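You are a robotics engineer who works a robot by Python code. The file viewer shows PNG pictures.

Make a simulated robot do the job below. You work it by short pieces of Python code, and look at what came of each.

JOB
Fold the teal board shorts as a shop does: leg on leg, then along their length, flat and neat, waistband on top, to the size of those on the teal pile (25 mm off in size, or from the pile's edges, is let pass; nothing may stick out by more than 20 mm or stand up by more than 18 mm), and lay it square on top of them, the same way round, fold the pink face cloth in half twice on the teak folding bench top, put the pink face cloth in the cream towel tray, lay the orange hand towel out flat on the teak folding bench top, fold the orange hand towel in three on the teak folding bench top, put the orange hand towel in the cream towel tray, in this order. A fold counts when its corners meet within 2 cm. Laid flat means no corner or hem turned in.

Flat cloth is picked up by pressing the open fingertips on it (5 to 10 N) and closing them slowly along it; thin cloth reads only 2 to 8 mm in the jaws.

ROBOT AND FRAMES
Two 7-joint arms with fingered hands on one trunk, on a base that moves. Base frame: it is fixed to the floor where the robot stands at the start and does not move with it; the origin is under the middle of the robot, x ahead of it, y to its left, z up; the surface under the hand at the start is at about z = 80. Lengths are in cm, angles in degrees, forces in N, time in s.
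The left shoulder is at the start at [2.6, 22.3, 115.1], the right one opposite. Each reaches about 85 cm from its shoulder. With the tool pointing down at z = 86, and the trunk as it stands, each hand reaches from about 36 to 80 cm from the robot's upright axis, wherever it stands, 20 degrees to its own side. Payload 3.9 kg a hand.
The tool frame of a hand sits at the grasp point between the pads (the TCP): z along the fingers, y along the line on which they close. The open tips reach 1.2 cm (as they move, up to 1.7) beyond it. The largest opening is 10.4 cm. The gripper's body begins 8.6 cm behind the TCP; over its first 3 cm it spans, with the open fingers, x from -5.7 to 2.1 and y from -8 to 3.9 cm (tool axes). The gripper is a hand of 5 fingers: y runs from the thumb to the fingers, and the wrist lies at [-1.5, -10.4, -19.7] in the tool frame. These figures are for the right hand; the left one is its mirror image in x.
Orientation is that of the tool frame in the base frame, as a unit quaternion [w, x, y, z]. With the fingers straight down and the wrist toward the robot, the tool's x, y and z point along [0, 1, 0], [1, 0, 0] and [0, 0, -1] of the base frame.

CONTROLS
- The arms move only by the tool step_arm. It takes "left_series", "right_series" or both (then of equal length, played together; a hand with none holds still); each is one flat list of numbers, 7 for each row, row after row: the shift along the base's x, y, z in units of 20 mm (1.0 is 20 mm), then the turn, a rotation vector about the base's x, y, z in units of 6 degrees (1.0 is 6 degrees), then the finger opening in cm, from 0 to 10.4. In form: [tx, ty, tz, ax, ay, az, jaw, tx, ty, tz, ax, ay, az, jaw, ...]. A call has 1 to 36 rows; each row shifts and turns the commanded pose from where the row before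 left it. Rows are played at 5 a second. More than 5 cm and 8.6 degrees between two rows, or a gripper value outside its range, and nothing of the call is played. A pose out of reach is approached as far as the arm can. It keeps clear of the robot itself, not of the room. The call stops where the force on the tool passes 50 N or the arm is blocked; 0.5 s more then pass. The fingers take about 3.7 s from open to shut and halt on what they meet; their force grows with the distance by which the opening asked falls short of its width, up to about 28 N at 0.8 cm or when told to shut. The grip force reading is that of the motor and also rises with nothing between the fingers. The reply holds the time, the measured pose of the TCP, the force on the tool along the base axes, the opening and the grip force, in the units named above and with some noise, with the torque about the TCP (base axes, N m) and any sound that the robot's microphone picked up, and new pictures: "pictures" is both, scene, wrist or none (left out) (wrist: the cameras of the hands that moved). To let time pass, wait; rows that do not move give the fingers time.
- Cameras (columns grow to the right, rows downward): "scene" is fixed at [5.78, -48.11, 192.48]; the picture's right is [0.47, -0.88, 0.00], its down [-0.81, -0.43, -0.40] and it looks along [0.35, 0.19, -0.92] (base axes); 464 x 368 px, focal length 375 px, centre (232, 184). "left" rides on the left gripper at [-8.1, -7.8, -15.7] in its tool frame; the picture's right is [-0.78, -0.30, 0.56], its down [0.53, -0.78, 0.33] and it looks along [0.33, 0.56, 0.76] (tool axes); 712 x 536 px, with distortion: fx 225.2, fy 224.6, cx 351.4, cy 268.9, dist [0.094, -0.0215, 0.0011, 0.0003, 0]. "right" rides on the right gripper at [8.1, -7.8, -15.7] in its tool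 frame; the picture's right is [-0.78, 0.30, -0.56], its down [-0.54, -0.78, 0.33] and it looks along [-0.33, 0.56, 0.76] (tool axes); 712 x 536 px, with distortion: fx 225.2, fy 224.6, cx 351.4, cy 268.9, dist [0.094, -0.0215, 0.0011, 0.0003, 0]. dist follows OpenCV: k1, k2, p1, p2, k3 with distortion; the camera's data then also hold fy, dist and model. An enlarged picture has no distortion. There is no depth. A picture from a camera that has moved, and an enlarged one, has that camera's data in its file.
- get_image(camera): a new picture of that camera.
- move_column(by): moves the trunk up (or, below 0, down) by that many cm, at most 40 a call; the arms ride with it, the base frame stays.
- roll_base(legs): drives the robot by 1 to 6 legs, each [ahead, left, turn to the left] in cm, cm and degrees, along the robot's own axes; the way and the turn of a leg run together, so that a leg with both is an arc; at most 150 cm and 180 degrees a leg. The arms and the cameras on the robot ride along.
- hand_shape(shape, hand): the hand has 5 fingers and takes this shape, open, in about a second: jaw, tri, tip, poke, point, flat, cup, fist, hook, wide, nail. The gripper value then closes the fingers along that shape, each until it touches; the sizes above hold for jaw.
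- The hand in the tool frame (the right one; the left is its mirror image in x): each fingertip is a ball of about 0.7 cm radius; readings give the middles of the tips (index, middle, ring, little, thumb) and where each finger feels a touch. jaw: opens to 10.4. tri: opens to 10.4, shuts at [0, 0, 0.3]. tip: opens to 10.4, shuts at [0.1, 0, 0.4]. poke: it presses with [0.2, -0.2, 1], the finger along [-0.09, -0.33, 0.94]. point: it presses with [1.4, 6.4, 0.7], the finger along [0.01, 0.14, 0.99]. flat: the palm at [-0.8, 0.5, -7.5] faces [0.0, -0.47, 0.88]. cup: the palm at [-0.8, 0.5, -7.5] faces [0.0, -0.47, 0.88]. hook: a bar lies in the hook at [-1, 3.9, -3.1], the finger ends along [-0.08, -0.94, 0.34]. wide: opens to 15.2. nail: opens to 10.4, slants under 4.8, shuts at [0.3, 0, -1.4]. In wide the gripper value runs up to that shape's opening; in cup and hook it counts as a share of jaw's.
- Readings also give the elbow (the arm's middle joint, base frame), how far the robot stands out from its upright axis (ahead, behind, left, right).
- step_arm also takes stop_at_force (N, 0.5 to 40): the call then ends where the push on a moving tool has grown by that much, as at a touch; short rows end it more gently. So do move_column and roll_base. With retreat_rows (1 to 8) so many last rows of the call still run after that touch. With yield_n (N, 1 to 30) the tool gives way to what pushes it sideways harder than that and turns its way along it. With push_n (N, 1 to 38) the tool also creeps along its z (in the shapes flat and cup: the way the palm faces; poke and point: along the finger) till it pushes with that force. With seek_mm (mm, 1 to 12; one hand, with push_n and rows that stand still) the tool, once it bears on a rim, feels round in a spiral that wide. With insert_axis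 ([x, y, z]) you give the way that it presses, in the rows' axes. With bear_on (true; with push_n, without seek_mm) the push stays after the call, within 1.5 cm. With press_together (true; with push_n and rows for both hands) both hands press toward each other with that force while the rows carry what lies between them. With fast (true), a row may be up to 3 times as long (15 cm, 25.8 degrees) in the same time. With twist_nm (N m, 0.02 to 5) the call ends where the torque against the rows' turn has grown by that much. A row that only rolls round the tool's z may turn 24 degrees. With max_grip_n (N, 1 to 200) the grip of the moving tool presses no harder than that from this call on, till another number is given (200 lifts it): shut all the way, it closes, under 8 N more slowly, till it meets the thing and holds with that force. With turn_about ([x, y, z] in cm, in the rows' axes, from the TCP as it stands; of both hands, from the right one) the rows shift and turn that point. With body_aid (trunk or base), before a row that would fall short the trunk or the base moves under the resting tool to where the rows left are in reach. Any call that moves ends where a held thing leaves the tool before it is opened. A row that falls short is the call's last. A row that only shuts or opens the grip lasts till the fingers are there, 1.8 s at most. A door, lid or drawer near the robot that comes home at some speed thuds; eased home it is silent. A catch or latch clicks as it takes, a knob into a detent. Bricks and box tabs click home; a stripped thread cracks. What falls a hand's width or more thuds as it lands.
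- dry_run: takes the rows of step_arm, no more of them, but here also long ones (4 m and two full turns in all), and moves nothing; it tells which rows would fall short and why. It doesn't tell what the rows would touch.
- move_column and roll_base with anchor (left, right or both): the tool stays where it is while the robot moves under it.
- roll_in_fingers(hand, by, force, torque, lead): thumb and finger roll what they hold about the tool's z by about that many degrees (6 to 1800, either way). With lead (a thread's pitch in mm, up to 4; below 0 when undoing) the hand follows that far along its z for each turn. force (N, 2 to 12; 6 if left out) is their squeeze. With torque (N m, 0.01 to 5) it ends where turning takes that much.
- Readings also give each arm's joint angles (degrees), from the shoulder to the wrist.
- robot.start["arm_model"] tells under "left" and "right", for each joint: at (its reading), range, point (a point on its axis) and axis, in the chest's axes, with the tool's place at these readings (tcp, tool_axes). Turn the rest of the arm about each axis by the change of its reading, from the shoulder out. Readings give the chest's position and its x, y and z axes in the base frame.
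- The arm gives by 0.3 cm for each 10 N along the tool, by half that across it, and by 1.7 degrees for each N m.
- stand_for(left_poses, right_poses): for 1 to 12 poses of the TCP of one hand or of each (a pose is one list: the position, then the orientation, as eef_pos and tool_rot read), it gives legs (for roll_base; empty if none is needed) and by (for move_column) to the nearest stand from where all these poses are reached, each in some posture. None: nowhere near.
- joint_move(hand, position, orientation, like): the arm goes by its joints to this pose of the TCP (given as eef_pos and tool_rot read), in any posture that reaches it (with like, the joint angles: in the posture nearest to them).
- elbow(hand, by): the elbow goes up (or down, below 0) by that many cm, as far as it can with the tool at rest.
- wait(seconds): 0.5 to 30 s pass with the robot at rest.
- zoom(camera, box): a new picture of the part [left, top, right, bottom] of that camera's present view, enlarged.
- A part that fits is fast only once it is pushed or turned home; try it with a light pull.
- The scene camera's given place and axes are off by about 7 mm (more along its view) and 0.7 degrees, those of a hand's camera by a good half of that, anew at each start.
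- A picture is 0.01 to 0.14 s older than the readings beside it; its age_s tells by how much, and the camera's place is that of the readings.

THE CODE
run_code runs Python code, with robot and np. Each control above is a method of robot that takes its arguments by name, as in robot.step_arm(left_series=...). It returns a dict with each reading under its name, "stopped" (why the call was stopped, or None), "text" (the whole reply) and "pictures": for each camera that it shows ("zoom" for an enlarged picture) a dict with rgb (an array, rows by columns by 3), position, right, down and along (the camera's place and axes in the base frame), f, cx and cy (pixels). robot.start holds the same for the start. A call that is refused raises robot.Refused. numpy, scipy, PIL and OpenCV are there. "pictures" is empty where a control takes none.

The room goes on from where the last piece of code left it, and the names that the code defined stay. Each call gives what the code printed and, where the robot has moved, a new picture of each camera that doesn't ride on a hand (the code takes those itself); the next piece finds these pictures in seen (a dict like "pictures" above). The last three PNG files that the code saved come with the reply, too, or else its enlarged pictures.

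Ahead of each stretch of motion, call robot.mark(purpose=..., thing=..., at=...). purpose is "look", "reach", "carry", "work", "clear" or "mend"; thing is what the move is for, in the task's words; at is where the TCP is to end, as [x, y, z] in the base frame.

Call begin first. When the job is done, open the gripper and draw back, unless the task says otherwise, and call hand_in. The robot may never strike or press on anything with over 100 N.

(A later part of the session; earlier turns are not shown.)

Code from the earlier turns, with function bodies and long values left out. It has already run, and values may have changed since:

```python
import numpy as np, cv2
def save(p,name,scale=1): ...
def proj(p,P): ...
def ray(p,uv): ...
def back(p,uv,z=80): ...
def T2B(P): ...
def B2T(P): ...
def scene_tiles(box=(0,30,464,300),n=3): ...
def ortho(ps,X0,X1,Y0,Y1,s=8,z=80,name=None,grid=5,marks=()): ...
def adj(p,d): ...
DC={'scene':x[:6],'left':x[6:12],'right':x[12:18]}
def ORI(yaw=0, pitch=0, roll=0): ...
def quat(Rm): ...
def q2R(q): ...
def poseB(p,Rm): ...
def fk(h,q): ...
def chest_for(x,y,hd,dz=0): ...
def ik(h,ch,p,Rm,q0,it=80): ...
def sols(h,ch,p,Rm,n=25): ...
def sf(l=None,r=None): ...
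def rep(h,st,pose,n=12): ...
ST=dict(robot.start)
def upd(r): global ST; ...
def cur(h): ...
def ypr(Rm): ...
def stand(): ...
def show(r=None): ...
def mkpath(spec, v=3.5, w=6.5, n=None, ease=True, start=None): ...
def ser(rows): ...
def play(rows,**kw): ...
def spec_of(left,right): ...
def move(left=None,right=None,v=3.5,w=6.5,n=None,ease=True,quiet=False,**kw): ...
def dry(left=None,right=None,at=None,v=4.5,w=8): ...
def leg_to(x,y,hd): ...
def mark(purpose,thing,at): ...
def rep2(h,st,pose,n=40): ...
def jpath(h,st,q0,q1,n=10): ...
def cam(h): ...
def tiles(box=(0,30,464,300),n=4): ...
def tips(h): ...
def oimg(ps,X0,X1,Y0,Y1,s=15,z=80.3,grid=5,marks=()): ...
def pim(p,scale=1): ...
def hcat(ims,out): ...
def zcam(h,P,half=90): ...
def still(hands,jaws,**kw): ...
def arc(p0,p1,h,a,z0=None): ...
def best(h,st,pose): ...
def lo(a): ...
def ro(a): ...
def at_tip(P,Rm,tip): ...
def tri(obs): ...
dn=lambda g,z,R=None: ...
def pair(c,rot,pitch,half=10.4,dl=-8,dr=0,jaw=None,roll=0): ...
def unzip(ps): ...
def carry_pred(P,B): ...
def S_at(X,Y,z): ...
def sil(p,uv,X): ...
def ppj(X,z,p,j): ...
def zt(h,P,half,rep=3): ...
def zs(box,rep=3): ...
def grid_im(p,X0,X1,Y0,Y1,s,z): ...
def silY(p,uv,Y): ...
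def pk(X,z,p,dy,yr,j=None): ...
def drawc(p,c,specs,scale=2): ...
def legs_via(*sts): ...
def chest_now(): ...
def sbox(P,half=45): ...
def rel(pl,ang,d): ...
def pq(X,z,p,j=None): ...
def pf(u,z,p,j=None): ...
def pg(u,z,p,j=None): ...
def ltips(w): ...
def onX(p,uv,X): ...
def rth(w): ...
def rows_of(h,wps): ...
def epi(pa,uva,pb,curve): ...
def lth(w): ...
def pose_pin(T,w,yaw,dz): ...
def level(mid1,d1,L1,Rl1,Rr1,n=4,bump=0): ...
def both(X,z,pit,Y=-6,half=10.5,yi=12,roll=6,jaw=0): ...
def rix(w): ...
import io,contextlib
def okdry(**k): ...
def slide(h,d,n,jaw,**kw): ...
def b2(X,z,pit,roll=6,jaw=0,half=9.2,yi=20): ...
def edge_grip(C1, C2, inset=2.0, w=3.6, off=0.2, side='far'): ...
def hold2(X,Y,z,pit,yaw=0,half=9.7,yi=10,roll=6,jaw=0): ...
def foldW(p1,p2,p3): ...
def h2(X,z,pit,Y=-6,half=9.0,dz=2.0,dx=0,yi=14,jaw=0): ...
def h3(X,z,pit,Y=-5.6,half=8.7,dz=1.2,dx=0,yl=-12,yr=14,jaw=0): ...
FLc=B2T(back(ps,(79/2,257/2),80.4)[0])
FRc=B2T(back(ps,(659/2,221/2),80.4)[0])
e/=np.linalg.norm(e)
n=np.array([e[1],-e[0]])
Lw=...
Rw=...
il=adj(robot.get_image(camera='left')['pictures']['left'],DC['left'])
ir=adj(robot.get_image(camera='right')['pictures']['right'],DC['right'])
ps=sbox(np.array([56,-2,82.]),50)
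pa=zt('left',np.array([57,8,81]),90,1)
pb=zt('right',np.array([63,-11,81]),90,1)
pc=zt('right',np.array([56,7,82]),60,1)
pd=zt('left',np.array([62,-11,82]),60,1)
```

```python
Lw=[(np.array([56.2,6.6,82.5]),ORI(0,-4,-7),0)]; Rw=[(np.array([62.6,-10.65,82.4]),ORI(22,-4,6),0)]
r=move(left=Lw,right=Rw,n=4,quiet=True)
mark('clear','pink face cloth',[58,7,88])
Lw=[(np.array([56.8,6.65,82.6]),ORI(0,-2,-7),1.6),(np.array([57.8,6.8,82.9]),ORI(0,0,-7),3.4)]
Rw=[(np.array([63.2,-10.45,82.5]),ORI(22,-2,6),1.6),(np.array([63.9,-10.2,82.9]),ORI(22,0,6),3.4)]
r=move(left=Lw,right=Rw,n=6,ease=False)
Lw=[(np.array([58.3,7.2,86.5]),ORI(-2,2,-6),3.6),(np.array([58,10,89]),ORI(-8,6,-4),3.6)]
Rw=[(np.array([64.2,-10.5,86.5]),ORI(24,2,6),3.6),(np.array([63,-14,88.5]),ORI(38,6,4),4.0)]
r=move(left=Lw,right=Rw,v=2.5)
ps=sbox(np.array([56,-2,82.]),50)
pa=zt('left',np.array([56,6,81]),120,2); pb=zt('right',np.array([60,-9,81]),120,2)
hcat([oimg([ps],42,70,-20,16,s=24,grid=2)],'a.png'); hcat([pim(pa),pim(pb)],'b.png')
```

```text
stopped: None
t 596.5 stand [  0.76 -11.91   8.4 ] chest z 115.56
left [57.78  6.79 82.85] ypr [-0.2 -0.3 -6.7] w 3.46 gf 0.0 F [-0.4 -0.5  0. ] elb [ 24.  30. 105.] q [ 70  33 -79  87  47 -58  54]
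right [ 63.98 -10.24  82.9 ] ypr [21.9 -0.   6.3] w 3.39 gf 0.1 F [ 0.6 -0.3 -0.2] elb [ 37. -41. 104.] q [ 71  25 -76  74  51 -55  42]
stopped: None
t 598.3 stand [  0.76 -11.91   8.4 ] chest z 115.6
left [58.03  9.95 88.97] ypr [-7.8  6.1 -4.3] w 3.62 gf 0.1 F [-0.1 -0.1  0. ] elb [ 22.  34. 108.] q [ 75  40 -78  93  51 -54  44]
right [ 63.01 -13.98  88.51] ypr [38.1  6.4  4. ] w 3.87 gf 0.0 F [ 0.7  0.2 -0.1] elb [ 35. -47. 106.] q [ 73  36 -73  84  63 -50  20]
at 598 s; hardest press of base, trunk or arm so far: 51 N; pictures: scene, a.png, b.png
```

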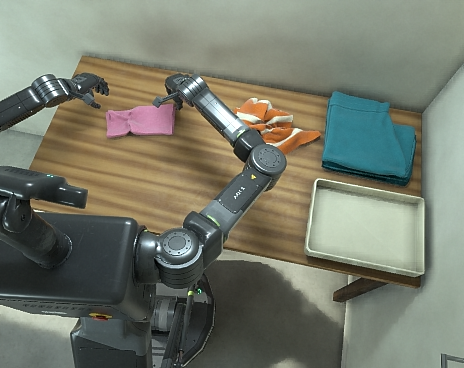

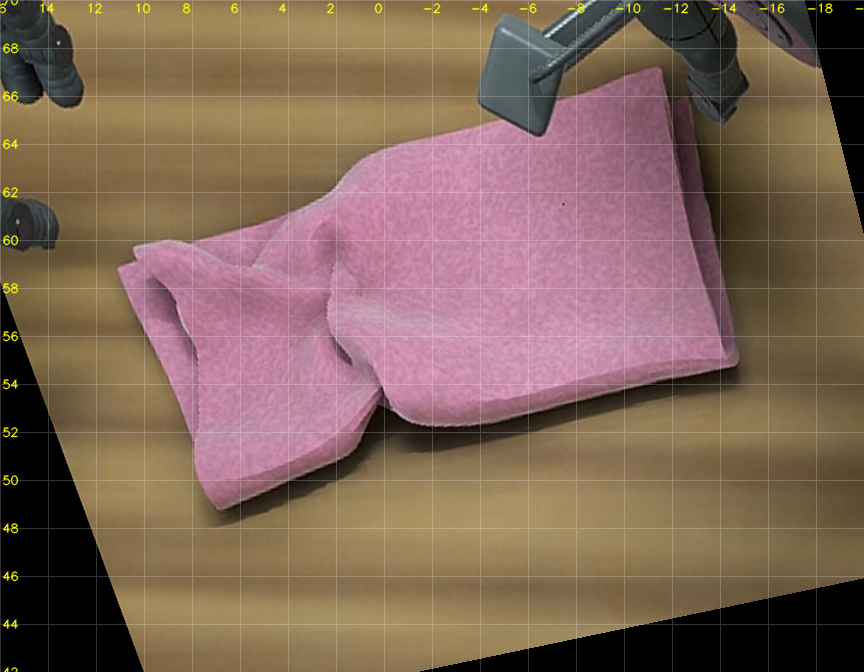

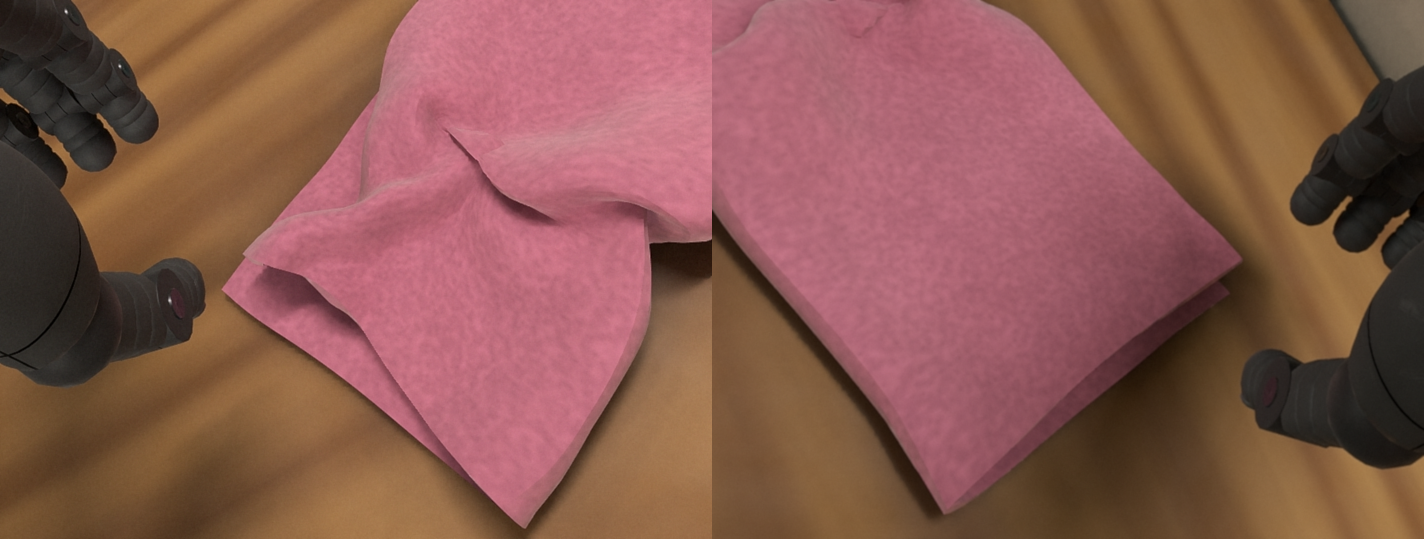

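```python
qa=zt('left',np.array([59,10,81]),45,2); qb=zt('right',np.array([66,-12,81]),45,2)
qc=zt('right',np.array([59,10,81]),40,2); qd=zt('left',np.array([66,-12,81]),40,2)
hcat([pim(qa),pim(qc)],'a.png'); hcat([pim(qb),pim(qd)],'b.png')
def fold2W(E0,E1,y0,y1,w=4.0,off=0.6,beyond=3.4):
    u0=np.array([np.cos(np.radians(y0)),np.sin(np.radians(y0))]); u1=np.array([np.cos(np.radians(y1)),np.sin(np.radians(y1))])
    a=np.array(E0)+u0*(0.79+w/2-off); b=np.array(E1)-u1*beyond; m=(a+b)/2
    return a,b,[(np.r_[a,85],ORI(y0,0,3),w),(np.r_[a,82],ORI(y0,0,3),w),(np.r_[m,90],ORI((y0+y1)/2,-4,3),0),(np.r_[b,83.5],ORI(y1,-9,3),0),(np.r_[b+u1*4,87],ORI(y1,-5,3),3)]
a,b,Rw=fold2W((60.3,-13.7),(53.8,8.6),100.7,113)
for at in [None,(5,-20,20),(8,-25,30)]:
    bb=io.StringIO()
    with contextlib.redirect_stdout(bb): ok=okdry(right=Rw,at=at)
    print(at,ok,bb.getvalue()[:500])
```

```text
None False rows 18 right hand would fall short: row 17 (row 17: the arm is stretched; short by 2.5 cm and 1.0 degrees; the last pose is in reach with the trunk moved by -20.0 cm; with body_aid the robot looks for a place from which the rows are in reach)


(5, -20, 20) True 
(8, -25, 30) True
at 598 s; hardest press of base, trunk or arm so far: 51 N; pictures: scene, a.png, b.png
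```

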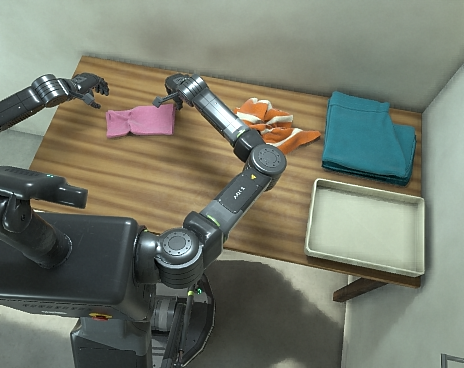

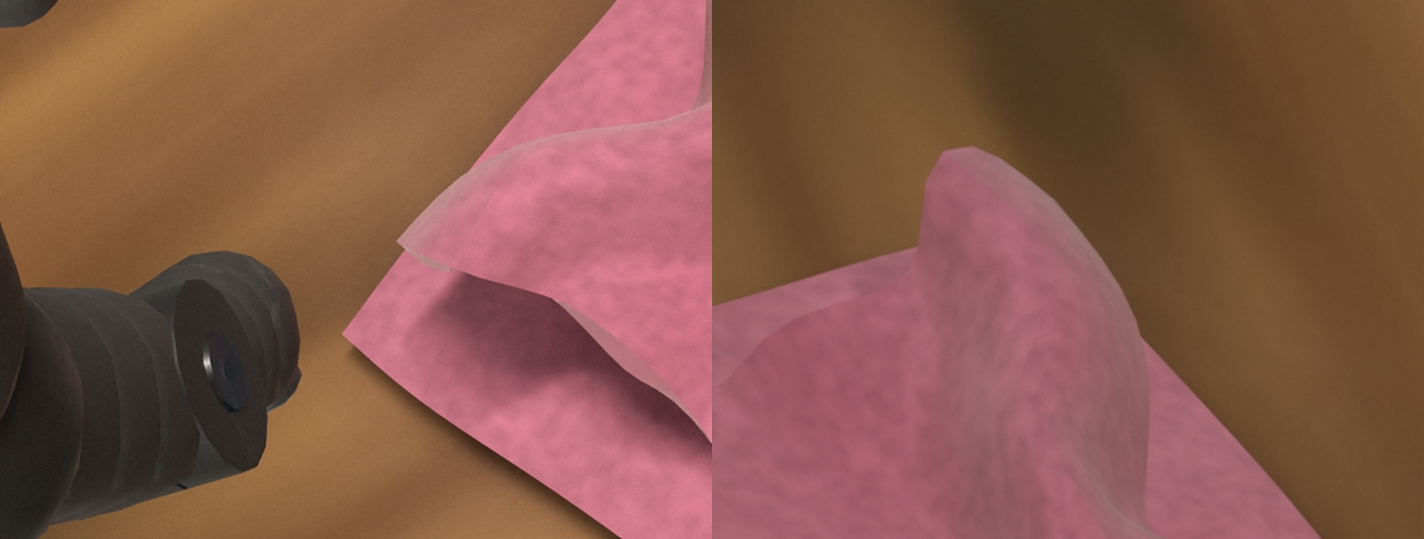

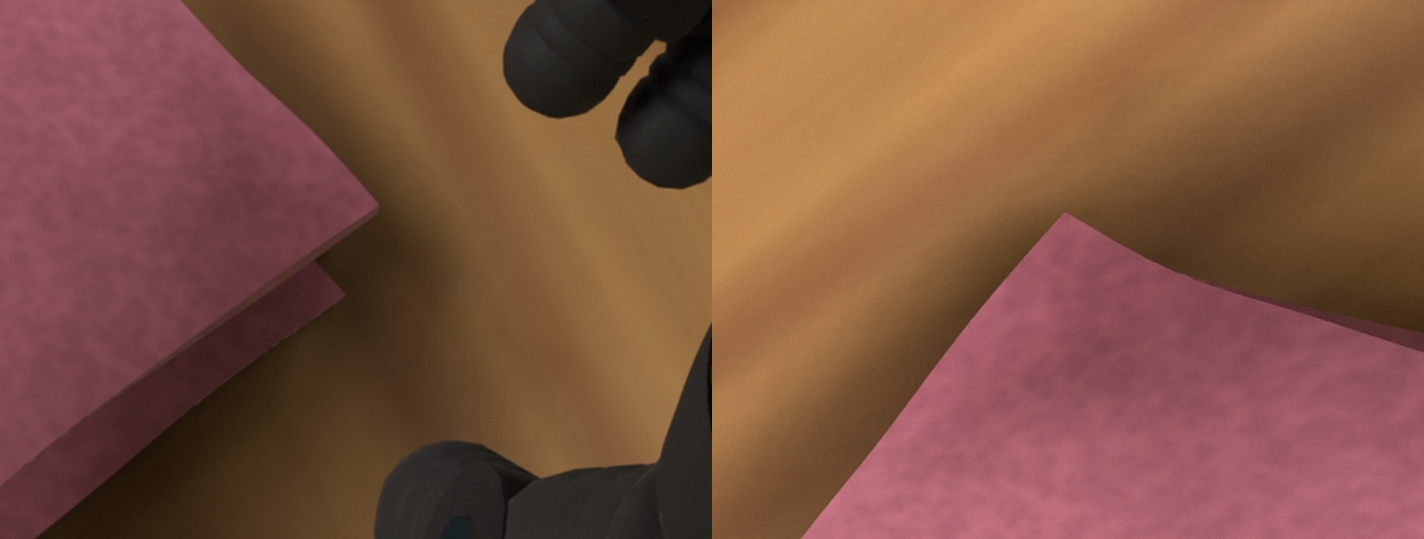

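```python
print('BL top',tri([(qa,(398,241)),(qc,(946-712,150))]))
print('AL',B2T(back(qa,(343,334),80.4)[0]), tri([(qa,(343,334)),(ps,proj(ps,T2B(np.array([58.9,11.1,80.3]))))]))
print('BR top',tri([(qb,(378,207)),(qd,(1065-712,212))]))
print('AR',B2T(back(qb,(346,294),80.3)[0]))
```

```text
BL top (array([57.64,  8.83, 83.73]), [16.4, 19.2])
AL [58.8  10.98 80.4 ] (array([58.68, 10.91, 80.67]), [0.4, 0.0])
BR top (array([ 65.92, -11.5 ,  82.32]), [8.4, 10.2])
AR [ 66.18 -12.2   80.3 ]
at 598 s; hardest press of base, trunk or arm so far: 51 N; pictures: none, as the robot has not moved
```

```python
Lw=[(np.array([56.5,15.5,86.5]),ORI(-50,32,0),4.0)]
Rw=[(np.array([63.5,-11.5,86]),ORI(70,0,3),4.0)]
if okdry(left=Lw,right=Rw):
    mark('reach','pink face cloth',[57.3,7.8,82])
    r=move(left=Lw,right=Rw,v=3,w=7.5)
qa=zt('left',np.array([57,8,82]),75,3); qb=zt('right',np.array([62,-11,81]),110,2)
hcat([pim(qa),pim(qb)],'a.png')
```

```text
stopped: None
t 601.1 stand [  0.76 -11.91   8.4 ] chest z 115.6
left [56.57 15.56 86.56] ypr [-49.8  32.2   0. ] w 3.94 gf 0.0 F [-0.2 -0.1  0.1] elb [ 15.  36. 101.] q [ 52  48 -55  76 126 -40 -71]
right [ 63.53 -11.55  86.03] ypr [69.8 -0.3  2.7] w 3.87 gf 0.1 F [ 0.9 -0.1  0.3] elb [ 38. -40. 106.] q [ 74  22 -70  57  91 -61 -35]
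at 601 s; hardest press of base, trunk or arm so far: 51 N; pictures: scene, a.png
```

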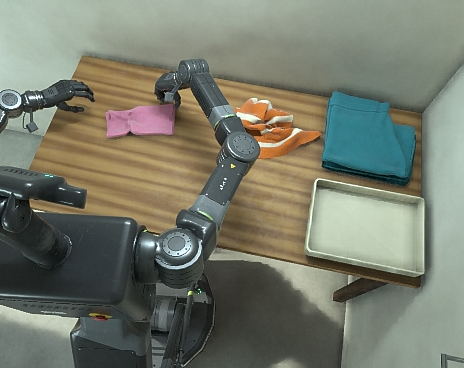

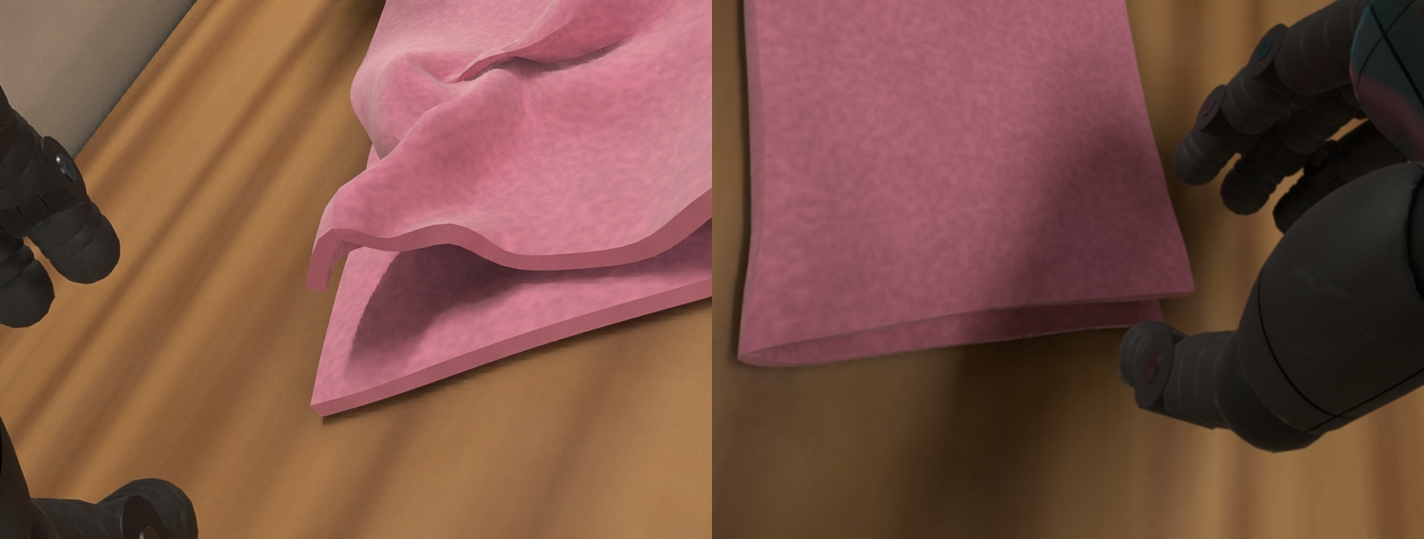

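```python
print('tip',tri([(qa,(310,284)),(pa,(244,254))]))
print('ridge',tri([(qa,(440,228)),(pa,(303,275))]))
print('valley',tri([(qa,(530,255)),(pa,(358,325))]))
print('knot',tri([(qa,(455,80)),(pa,(447,130))]))
print('AL',tri([(qa,(312,404)),(pa,(222,290))]))
print('BR',tri([(qb,(1195-712,292)),(pb,(1241-712,259))]), 'spineR', tri([(qb,(738-712,357)),(pb,(944-712,514))]))
```

```text
tip (array([58.2 ,  8.99, 82.57]), [9.0, 6.1])
ridge (array([56.04,  7.45, 82.46]), [32.5, 22.5])
valley (array([54.48,  7.13, 81.1 ]), [23.1, 15.9])
knot (array([58.08,  1.24, 81.89]), [6.9, 5.7])
AL (array([58.54, 10.84, 80.54]), [8.0, 5.0])
BR (array([ 65.54, -11.53,  83.05]), [0.4, 0.3]) spineR (array([ 54.24, -14.25,  82.84]), [2.9, 2.3])
at 601 s; hardest press of base, trunk or arm so far: 51 N; pictures: none, as the robot has not moved
```

```python
Lw=[(np.array([57.0,9.5,87]),ORI(-15,10,-2),3.2),(np.array([57.2,6.5,85]),ORI(4,0,-4),3.2),(np.array([57.2,6.4,82.15]),ORI(5,0,-4),3.2)]
Rw=[(np.array([62.5,-13,86]),ORI(78,0,3),4.0),(np.array([61.5,-13,86]),ORI(88,0,3),4.0),(np.array([61,-13,86]),ORI(92,0,3),4.0)]
if okdry(left=Lw,right=Rw):
    mark('mend','pink face cloth',[57.2,6.4,82.15])
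    r=move(left=Lw,right=Rw,v=2.5,w=7.5)
    qa=zt('left',np.array([57,6,82]),85,1)
    r=still(['left'],list(np.linspace(3.2,0,6))+[0],max_grip_n=6); show(r)
    qb=zt('left',np.array([57,6,82]),85,1); qc=zt('right',np.array([57,5,82]),70,1)
    hcat([pim(qa),pim(qb)],'a.png'); 
    ps=sbox(np.array([56,-2,82.]),50); hcat([oimg([ps],42,70,-20,16,s=22,grid=2),pim(qc)],'b.png')
```

```text
stopped: None
t 604.6 stand [  0.76 -11.91   8.4 ] chest z 115.62
left [57.15  6.4  82.16] ypr [ 4.8 -0.2 -4.1] w 3.3 gf 0.1 F [-0.1 -0.3  0.1] elb [ 25.  30. 105.] q [ 72  31 -83  88  42 -62  64]
right [ 60.92 -13.01  86.  ] ypr [91.8  0.3  3.2] w 3.87 gf 0.0 F [ 1.2 -0.2  0.2] elb [ 38. -39. 106.] q [ 74  21 -68  51 100 -73 -61]
stopped: None
t 606.9 stand [  0.76 -11.91   8.4 ] chest z 115.62
left [57.15  6.39 82.15] ypr [ 4.8 -0.2 -4.1] w 1.5 gf 6.1 F [-0.2 -0.1  0. ] elb [ 25.  30. 105.] q [ 72  31 -83  88  42 -62  64]
right [ 60.96 -12.99  85.95] ypr [91.8  0.2  3.3] w 3.87 gf 0.0 F [ 1.1 -0.1 -0.1] elb [ 38. -39. 106.] q [ 74  21 -68  51 101 -73 -61]
at 607 s; hardest press of base, trunk or arm so far: 51 N; pictures: scene, a.png, b.png
```

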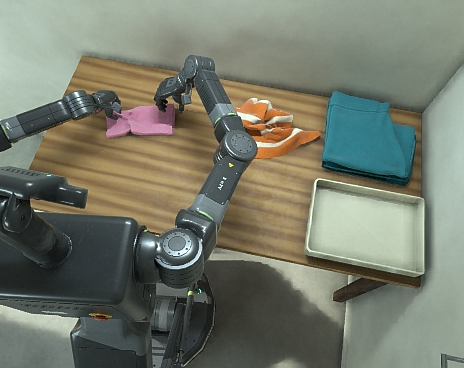

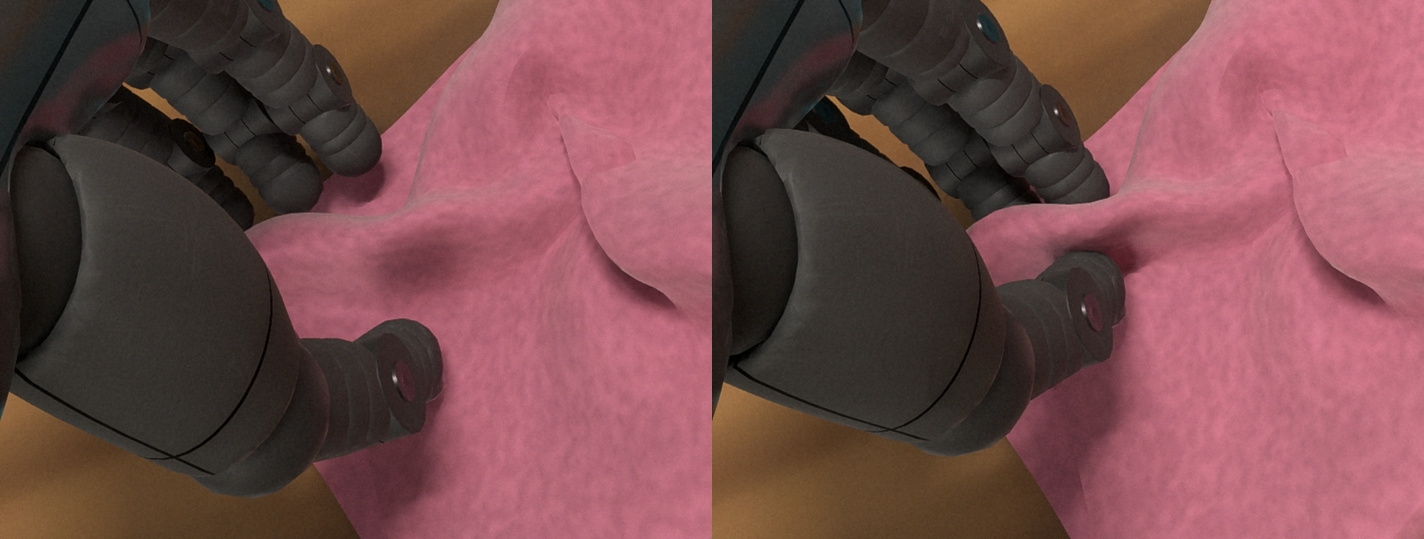

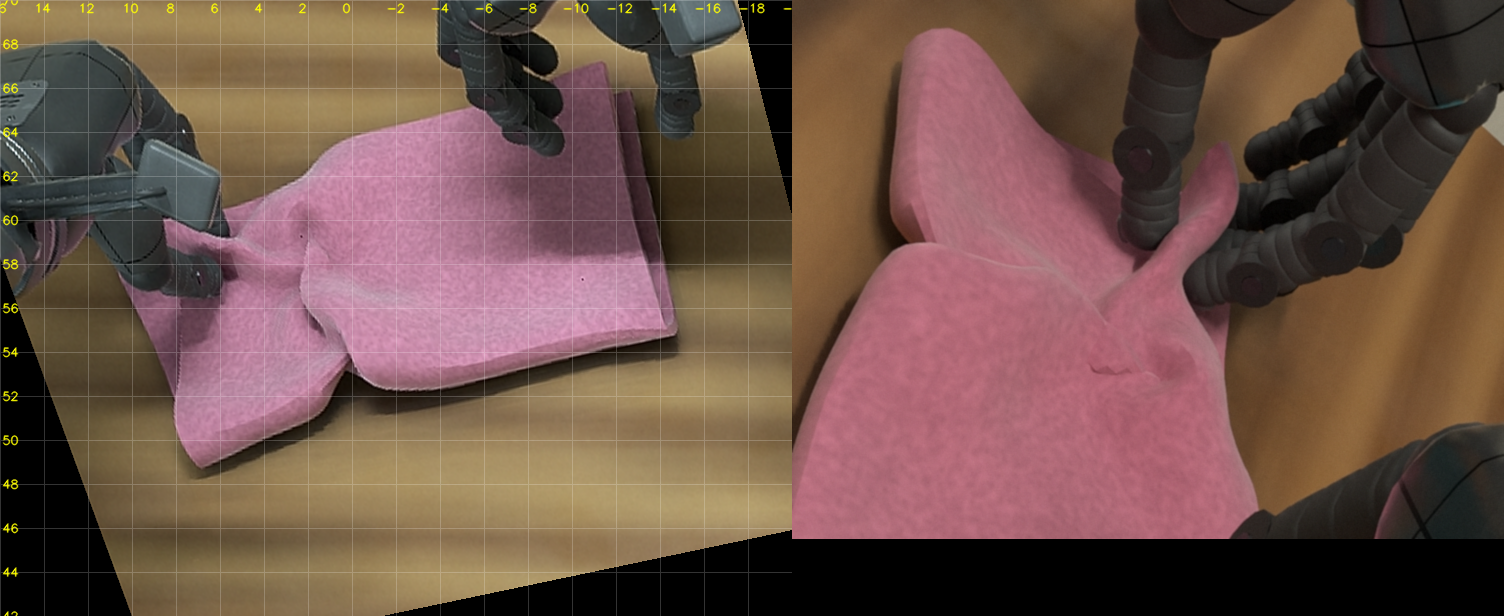

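```python
r=still(['left'],[0]*3,max_grip_n=10); print(ST['left_grip_width'],ST['left_finger_force'])
r=move(left=[(np.array([56.9,8.5,82.2]),ORI(8,-3,-8),0)],n=5)
qb=zt('left',np.array([57,7,82]),100,1); qc=zt('right',np.array([57,5,82]),70,1)
ps=sbox(np.array([56,-2,82.]),50); hcat([oimg([ps],42,70,-20,16,s=22,grid=2),pim(qc)],'b.png'); hcat([pim(qb)],'a.png')
```

```text
1.02 9.7
stopped: None
t 609.5 stand [  0.76 -11.91   8.4 ] chest z 115.62
left [56.99  8.49 82.2 ] ypr [ 7.6 -2.8 -7.8] w 0.48 gf 10.3 F [ 0.  -0.3  0. ] elb [ 24.  31. 105.] q [ 71  34 -81  87  46 -60  62]
right [ 60.96 -12.99  85.95] ypr [91.8  0.2  3.3] w 3.87 gf 0.1 F [ 1.2 -0.1 -0.2] elb [ 38. -39. 106.] q [ 74  21 -68  51 101 -73 -61]
at 610 s; hardest press of base, trunk or arm so far: 51 N; pictures: scene, b.png, a.png
```

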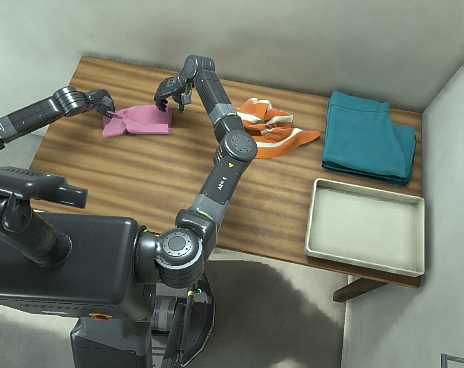

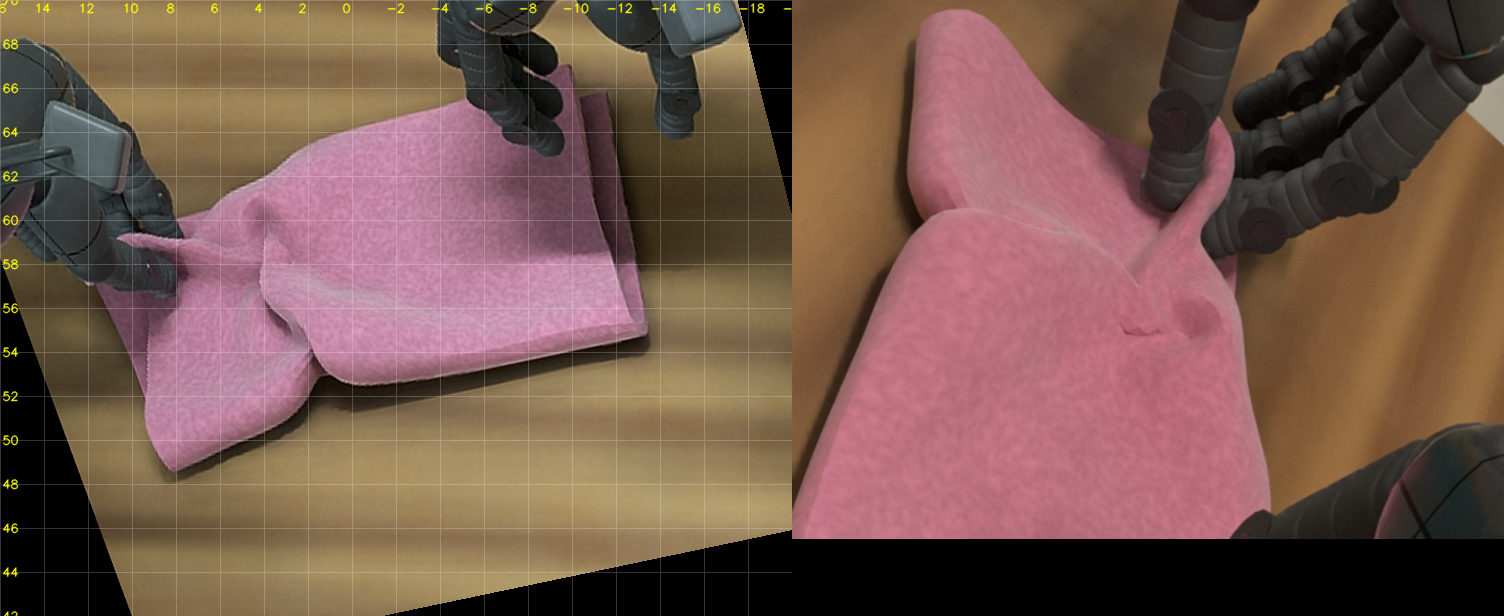

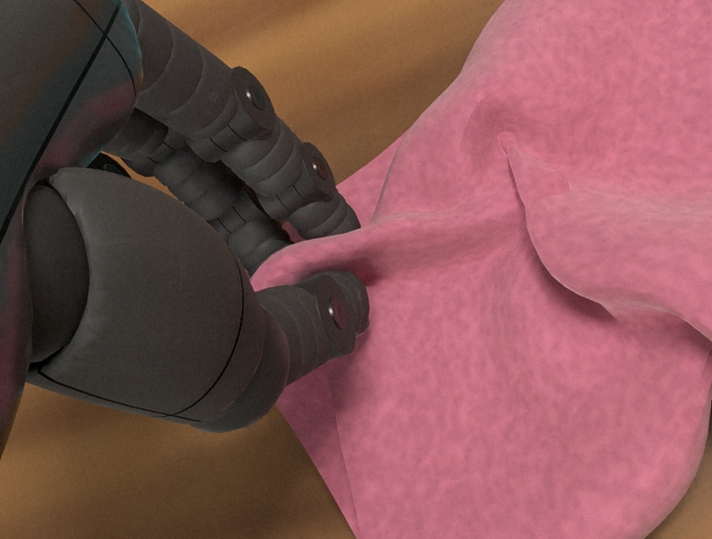

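```python
qb=zt('right',np.array([60,-11,81]),130,2); qd=zt('left',np.array([61,-11,81]),60,2)
hcat([oimg([qb],50,70,-18,-2,s=36,grid=1),oimg([qd],50,70,-18,-2,s=36,grid=1),oimg([ps],50,70,-18,-2,s=36,grid=1)],'a.png')
print(B2T(qb['position']),B2T(qd['position']))
```

```text
[ 54.14 -21.18 102.11] [50.84  1.79 99.23]
at 610 s; hardest press of base, trunk or arm so far: 51 N; pictures: a.png
```

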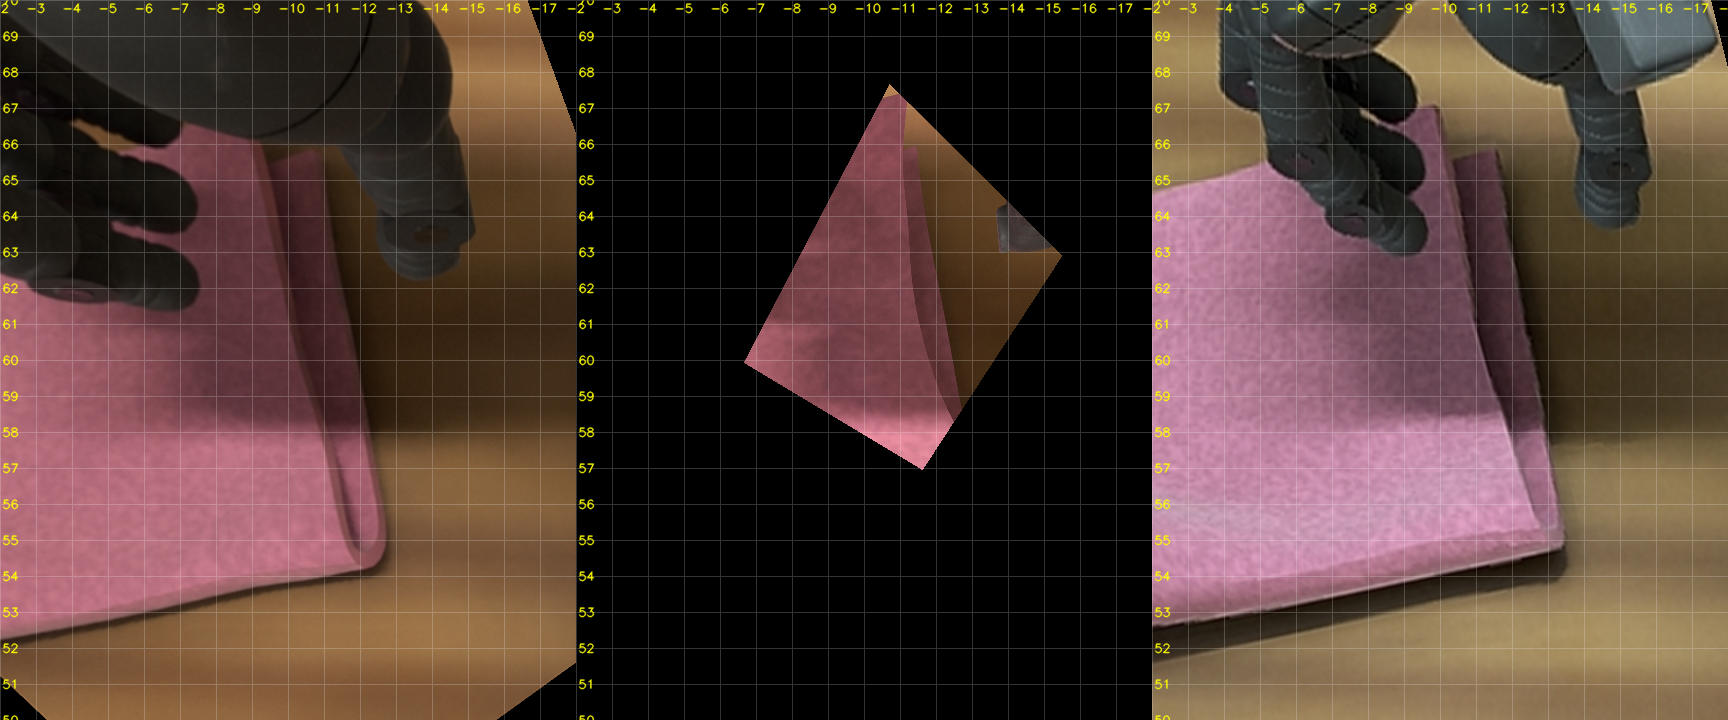

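```python
Rw=[(np.array([59.85,-10.15,84.5]),ORI(100,5,3),4.0),(np.array([59.85,-10.15,81.9]),ORI(100,5,3),4.0)]
if okdry(right=Rw):
    mark('reach','pink face cloth',Rw[-1][0])
    r=move(right=Rw,v=1.6,quiet=True)
    r=still(['right'],[4.0]*3,push_n=6,bear_on=True); print(tips('right').round(1))
    mark('mend','pink face cloth',[56.9,9.8,82.1])
    r=move(left=[(np.array([56.95,9.8,82.1]),ORI(10,-6,-9),0)],n=4)
    r=move(left=[(np.array([57.1,9.85,82.1]),ORI(10,-6,-9),1.2),(np.array([57.5,9.9,82.3]),ORI(10,-4,-8),3.2)],n=5,ease=False,quiet=True)
    r=move(left=[(np.array([57.5,10.5,86]),ORI(4,2,-6),3.4),(np.array([56.0,16.5,86.5]),ORI(-48,32,0),4.0)],v=3,w=7.5)
qa=zt('left',np.array([57,9,82]),80,3); qb=zt('right',np.array([60,-10,81]),110,2)
hcat([pim(qa),pim(qb)],'a.png')
ps=sbox(np.array([56,-2,82.]),50); hcat([oimg([ps],42,70,-20,16,s=22,grid=2)],'b.png')
```

```text
[[ 58.8  -7.6  81.4]
 [ 60.4  -7.1  81.3]
 [ 62.1  -6.8  81.7]
 [ 63.7  -6.5  82.8]
 [ 60.3 -12.8  80.9]]
stopped: None
t 613.5 stand [  0.76 -11.91   8.4 ] chest z 115.63
left [56.92  9.76 82.11] ypr [10.2 -6.2 -9.2] w 0.45 gf 9.8 F [ 0.  -2.1 -0.2] elb [ 24.  31. 105.] q [ 71  35 -80  85  51 -61  61]
right [59.83 -9.98 81.53] ypr [100.2   5.3   2.7] w 4.06 gf 0.1 F [1.2 0.1 5.7] elb [ 37. -35. 104.] q [ 70  14 -65  40 103 -75 -77]
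stopped: None
t 617.7 stand [  0.76 -11.91   8.4 ] chest z 115.7
left [56.01 16.5  86.57] ypr [-48.1  32.2  -0.3] w 3.87 gf 0.0 F [-0.1 -0.1 -0.1] elb [ 15.  37. 102.] q [ 53  50 -58  77 129 -37 -72]
right [59.79 -9.94 81.52] ypr [100.2   5.2   2.7] w 4.06 gf 0.1 F [ 1.3 -0.4  5.5] elb [ 37. -35. 104.] q [ 70  14 -65  39 103 -75 -77]
at 618 s; hardest press of base, trunk or arm so far: 51 N; pictures: scene, a.png, b.png
```

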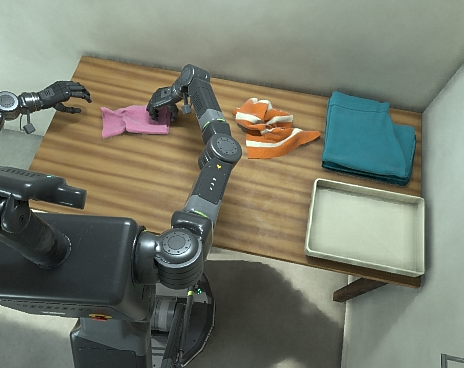

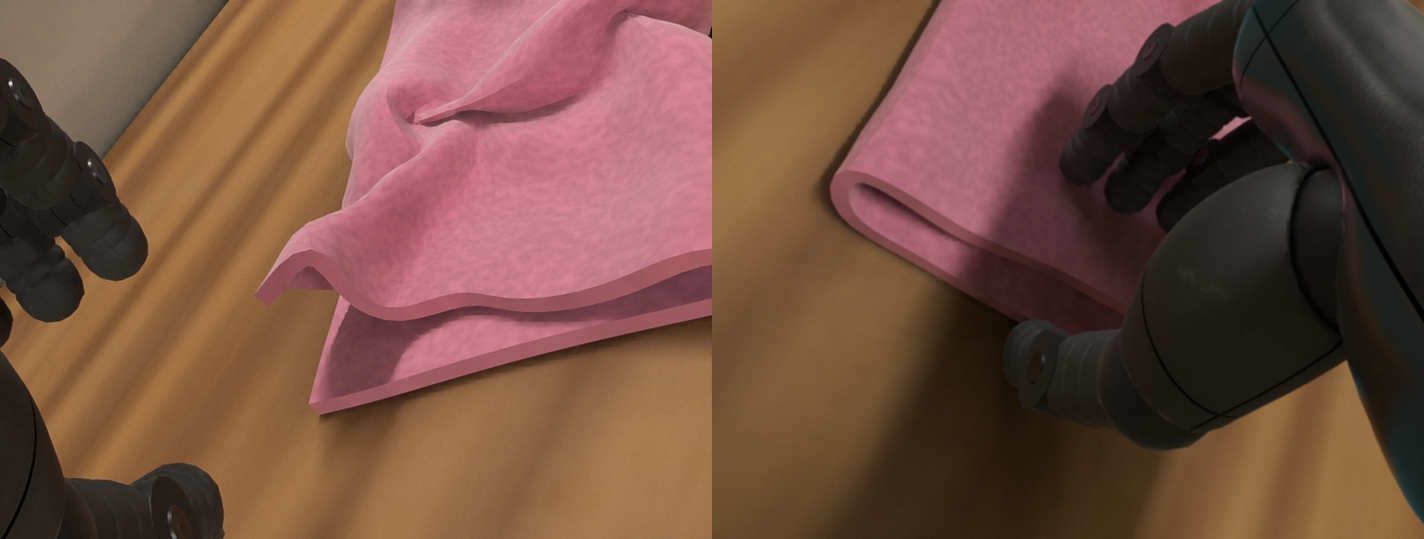

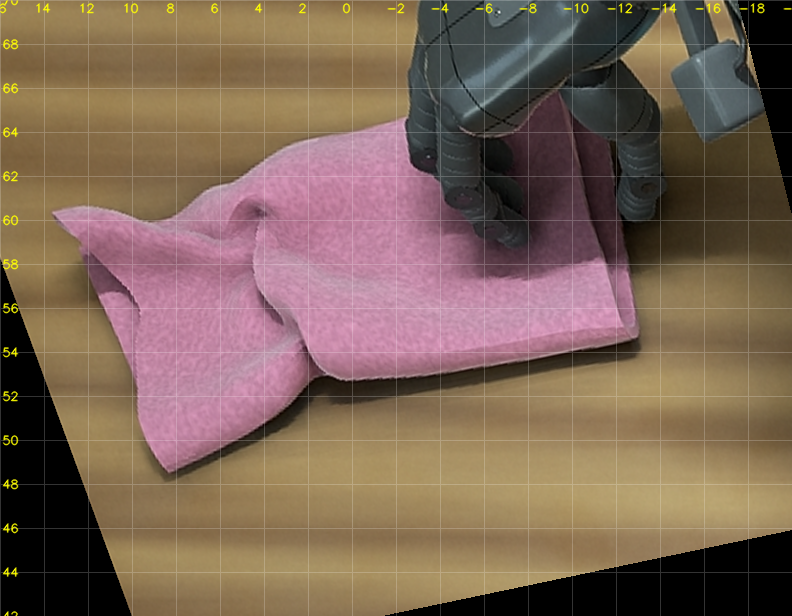

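```python
uv=lambda X,Y: proj(ps,T2B(np.array([X,Y,80.3])))
print('tip',tri([(qa,(256,294)),(ps,uv(60.3,13.6))]))
print('AL',B2T(back(qa,(310,402),80.45)[0]))
qc=zt('right',np.array([58,11,82]),45,2); hcat([pim(qc)],'a.png')
print(B2T(qa['position']))
```

```text
tip (array([58.  , 11.52, 83.91]), [5.8, 1.8])
AL [58.41 12.01 80.45]
[40.09 22.26 95.8 ]
at 618 s; hardest press of base, trunk or arm so far: 51 N; pictures: a.png
```

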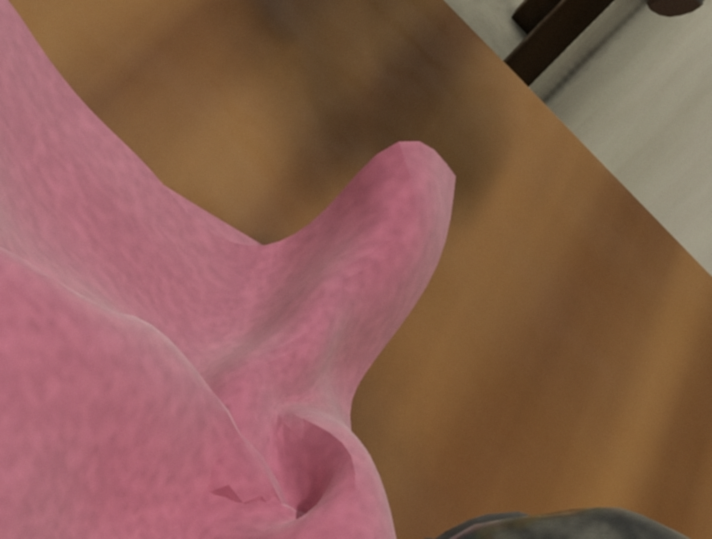

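```python
RL=ORI(-70,-3,-3)
Lw=[(np.array([55.9,12.0,87]),ORI(-66,4,-3),2.5),(np.array([55.85,11.2,84.5]),RL,2.5),(np.array([55.55,11.2,81.9]),RL,2.5)]
if okdry(left=Lw):
    mark('work','pink face cloth',Lw[-1][0])
    r=move(left=Lw,v=2,w=7.5,quiet=True)
    r=still(['left'],[2.5]*4,push_n=8); print(tips('left').round(1))
    qb=zt('left',np.array([57,9,81]),90,1)
    r=move(left=[(np.array([55.6,11.6,85]),RL,2.5),(np.array([55.0,19.5,86.8]),ORI(-48,32,0),3.0)],v=3,w=7.5)
qa=zt('left',np.array([57,9,82]),70,3)
hcat([pim(qb),pim(qa)],'a.png')
ps=sbox(np.array([56,-2,82.]),50); hcat([oimg([ps],42,70,-20,16,s=22,grid=2)],'b.png')
```

```text
[[55.8  9.  81.6]
 [57.4  9.7 81.5]
 [58.9 10.2 81.8]
 [60.4 10.5 82.9]
 [55.  13.1 81.8]]
stopped: None
t 624.1 stand [  0.76 -11.91   8.4 ] chest z 115.67
left [54.93 19.55 86.28] ypr [-48.1  31.8  -0.4] w 2.98 gf 0.0 F [-0.2 -0.  -0.3] elb [ 13.  38. 102.] q [ 52  52 -56  75 132 -41 -75]
right [59.82 -9.93 81.53] ypr [100.2   5.2   2.7] w 4.1 gf 0.0 F [ 1.6 -0.6  5.7] elb [ 37. -35. 104.] q [ 70  14 -64  39 103 -75 -77]
at 624 s; hardest press of base, trunk or arm so far: 51 N; pictures: scene, a.png, b.png
```

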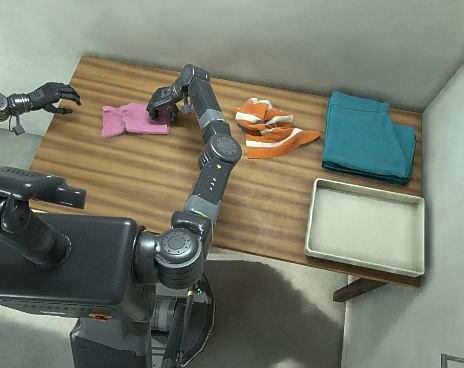

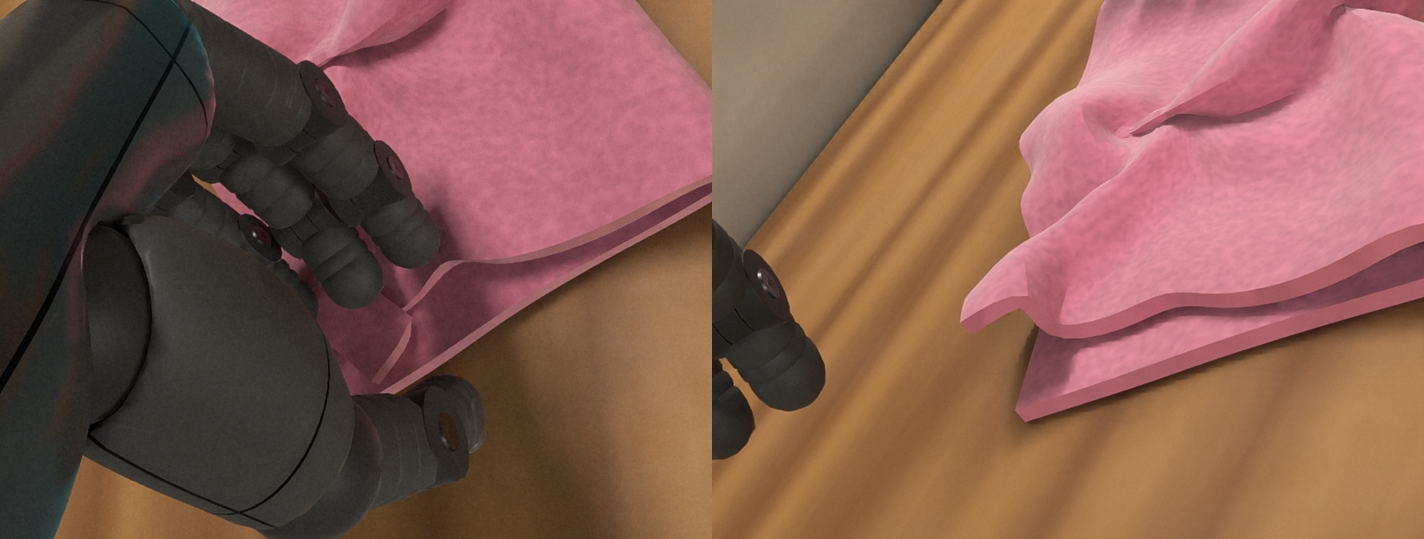

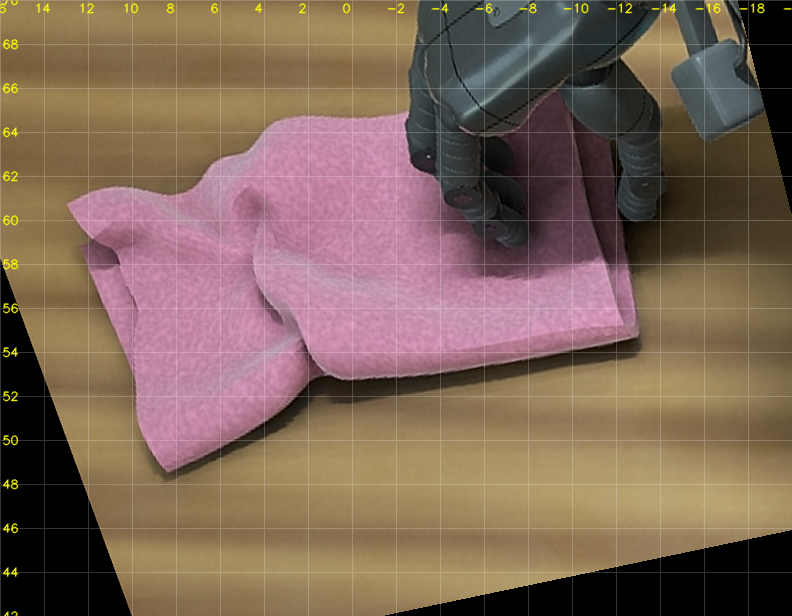

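```python
print('tip',tri([(qa,(961-712,321)),(ps,uv(60.7,12.95))]))
print('AL',tri([(qa,(1016-712,406)),(ps,uv(58.85,12.35))]), B2T(back(qa,(1016-712,406),80.45)[0]))
```

```text
tip (array([58.95, 11.41, 82.93]), [6.6, 2.1])
AL (array([58.49, 12.06, 80.65]), [6.6, 2.0]) [58.52 11.91 80.45]
at 624 s; hardest press of base, trunk or arm so far: 51 N; pictures: none, as the robot has not moved
```

```python
def f2W(b,y1=111.5,z=84.2):
    u1=np.array([np.cos(np.radians(y1)),np.sin(np.radians(y1)),0]); b=np.r_[b,z]
    return [(np.array([59.6,-8.8,84.5]),ORI(101,3,3),0),(np.array([57.4,-1.6,90.3]),ORI(106,-3,3),0),(b+[0.5,-1.6,1.6],ORI(y1-1,-8,3),0),(b,ORI(y1,-9,3),0),(b+u1*3.5+[0,0,1.5],ORI(y1-3,-5,3),3)]
Rw=f2W((54.6,6.45))
print(okdry(right=Rw))
r=still(['right'],list(np.linspace(4.0,0,9))+[0],push_n=6,max_grip_n=13); show(r)
qb=zt('right',cur('right')[0],110,2); qd=zt('left',cur('right')[0],50,2)
hcat([pim(qb),pim(qd)],'a.png')
```

```text
rows 7 right hand would fall short: row 6 (row 6: joint 2, 4 at its end (1 is at the shoulder); short by 1.0 cm and 1.0 degrees; the last pose is in reach with the trunk moved by -15.0 cm; with body_aid the robot looks for a place from which the rows are in reach)

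False
stopped: None
t 627.0 stand [  0.76 -11.91   8.4 ] chest z 115.67
left [54.86 19.51 86.33] ypr [-48.1  31.8  -0.4] w 2.98 gf 0.0 F [-0.2 -0.1 -0.2] elb [ 13.  38. 102.] q [ 52  52 -56  75 132 -41 -75]
right [59.74 -9.79 81.56] ypr [100.3   5.4   2.6] w 1.31 gf 12.8 F [0.3 2.3 8.1] elb [ 37. -35. 104.] q [ 70  14 -64  39 103 -75 -77]
at 627 s; hardest press of base, trunk or arm so far: 51 N; pictures: scene, a.png
```

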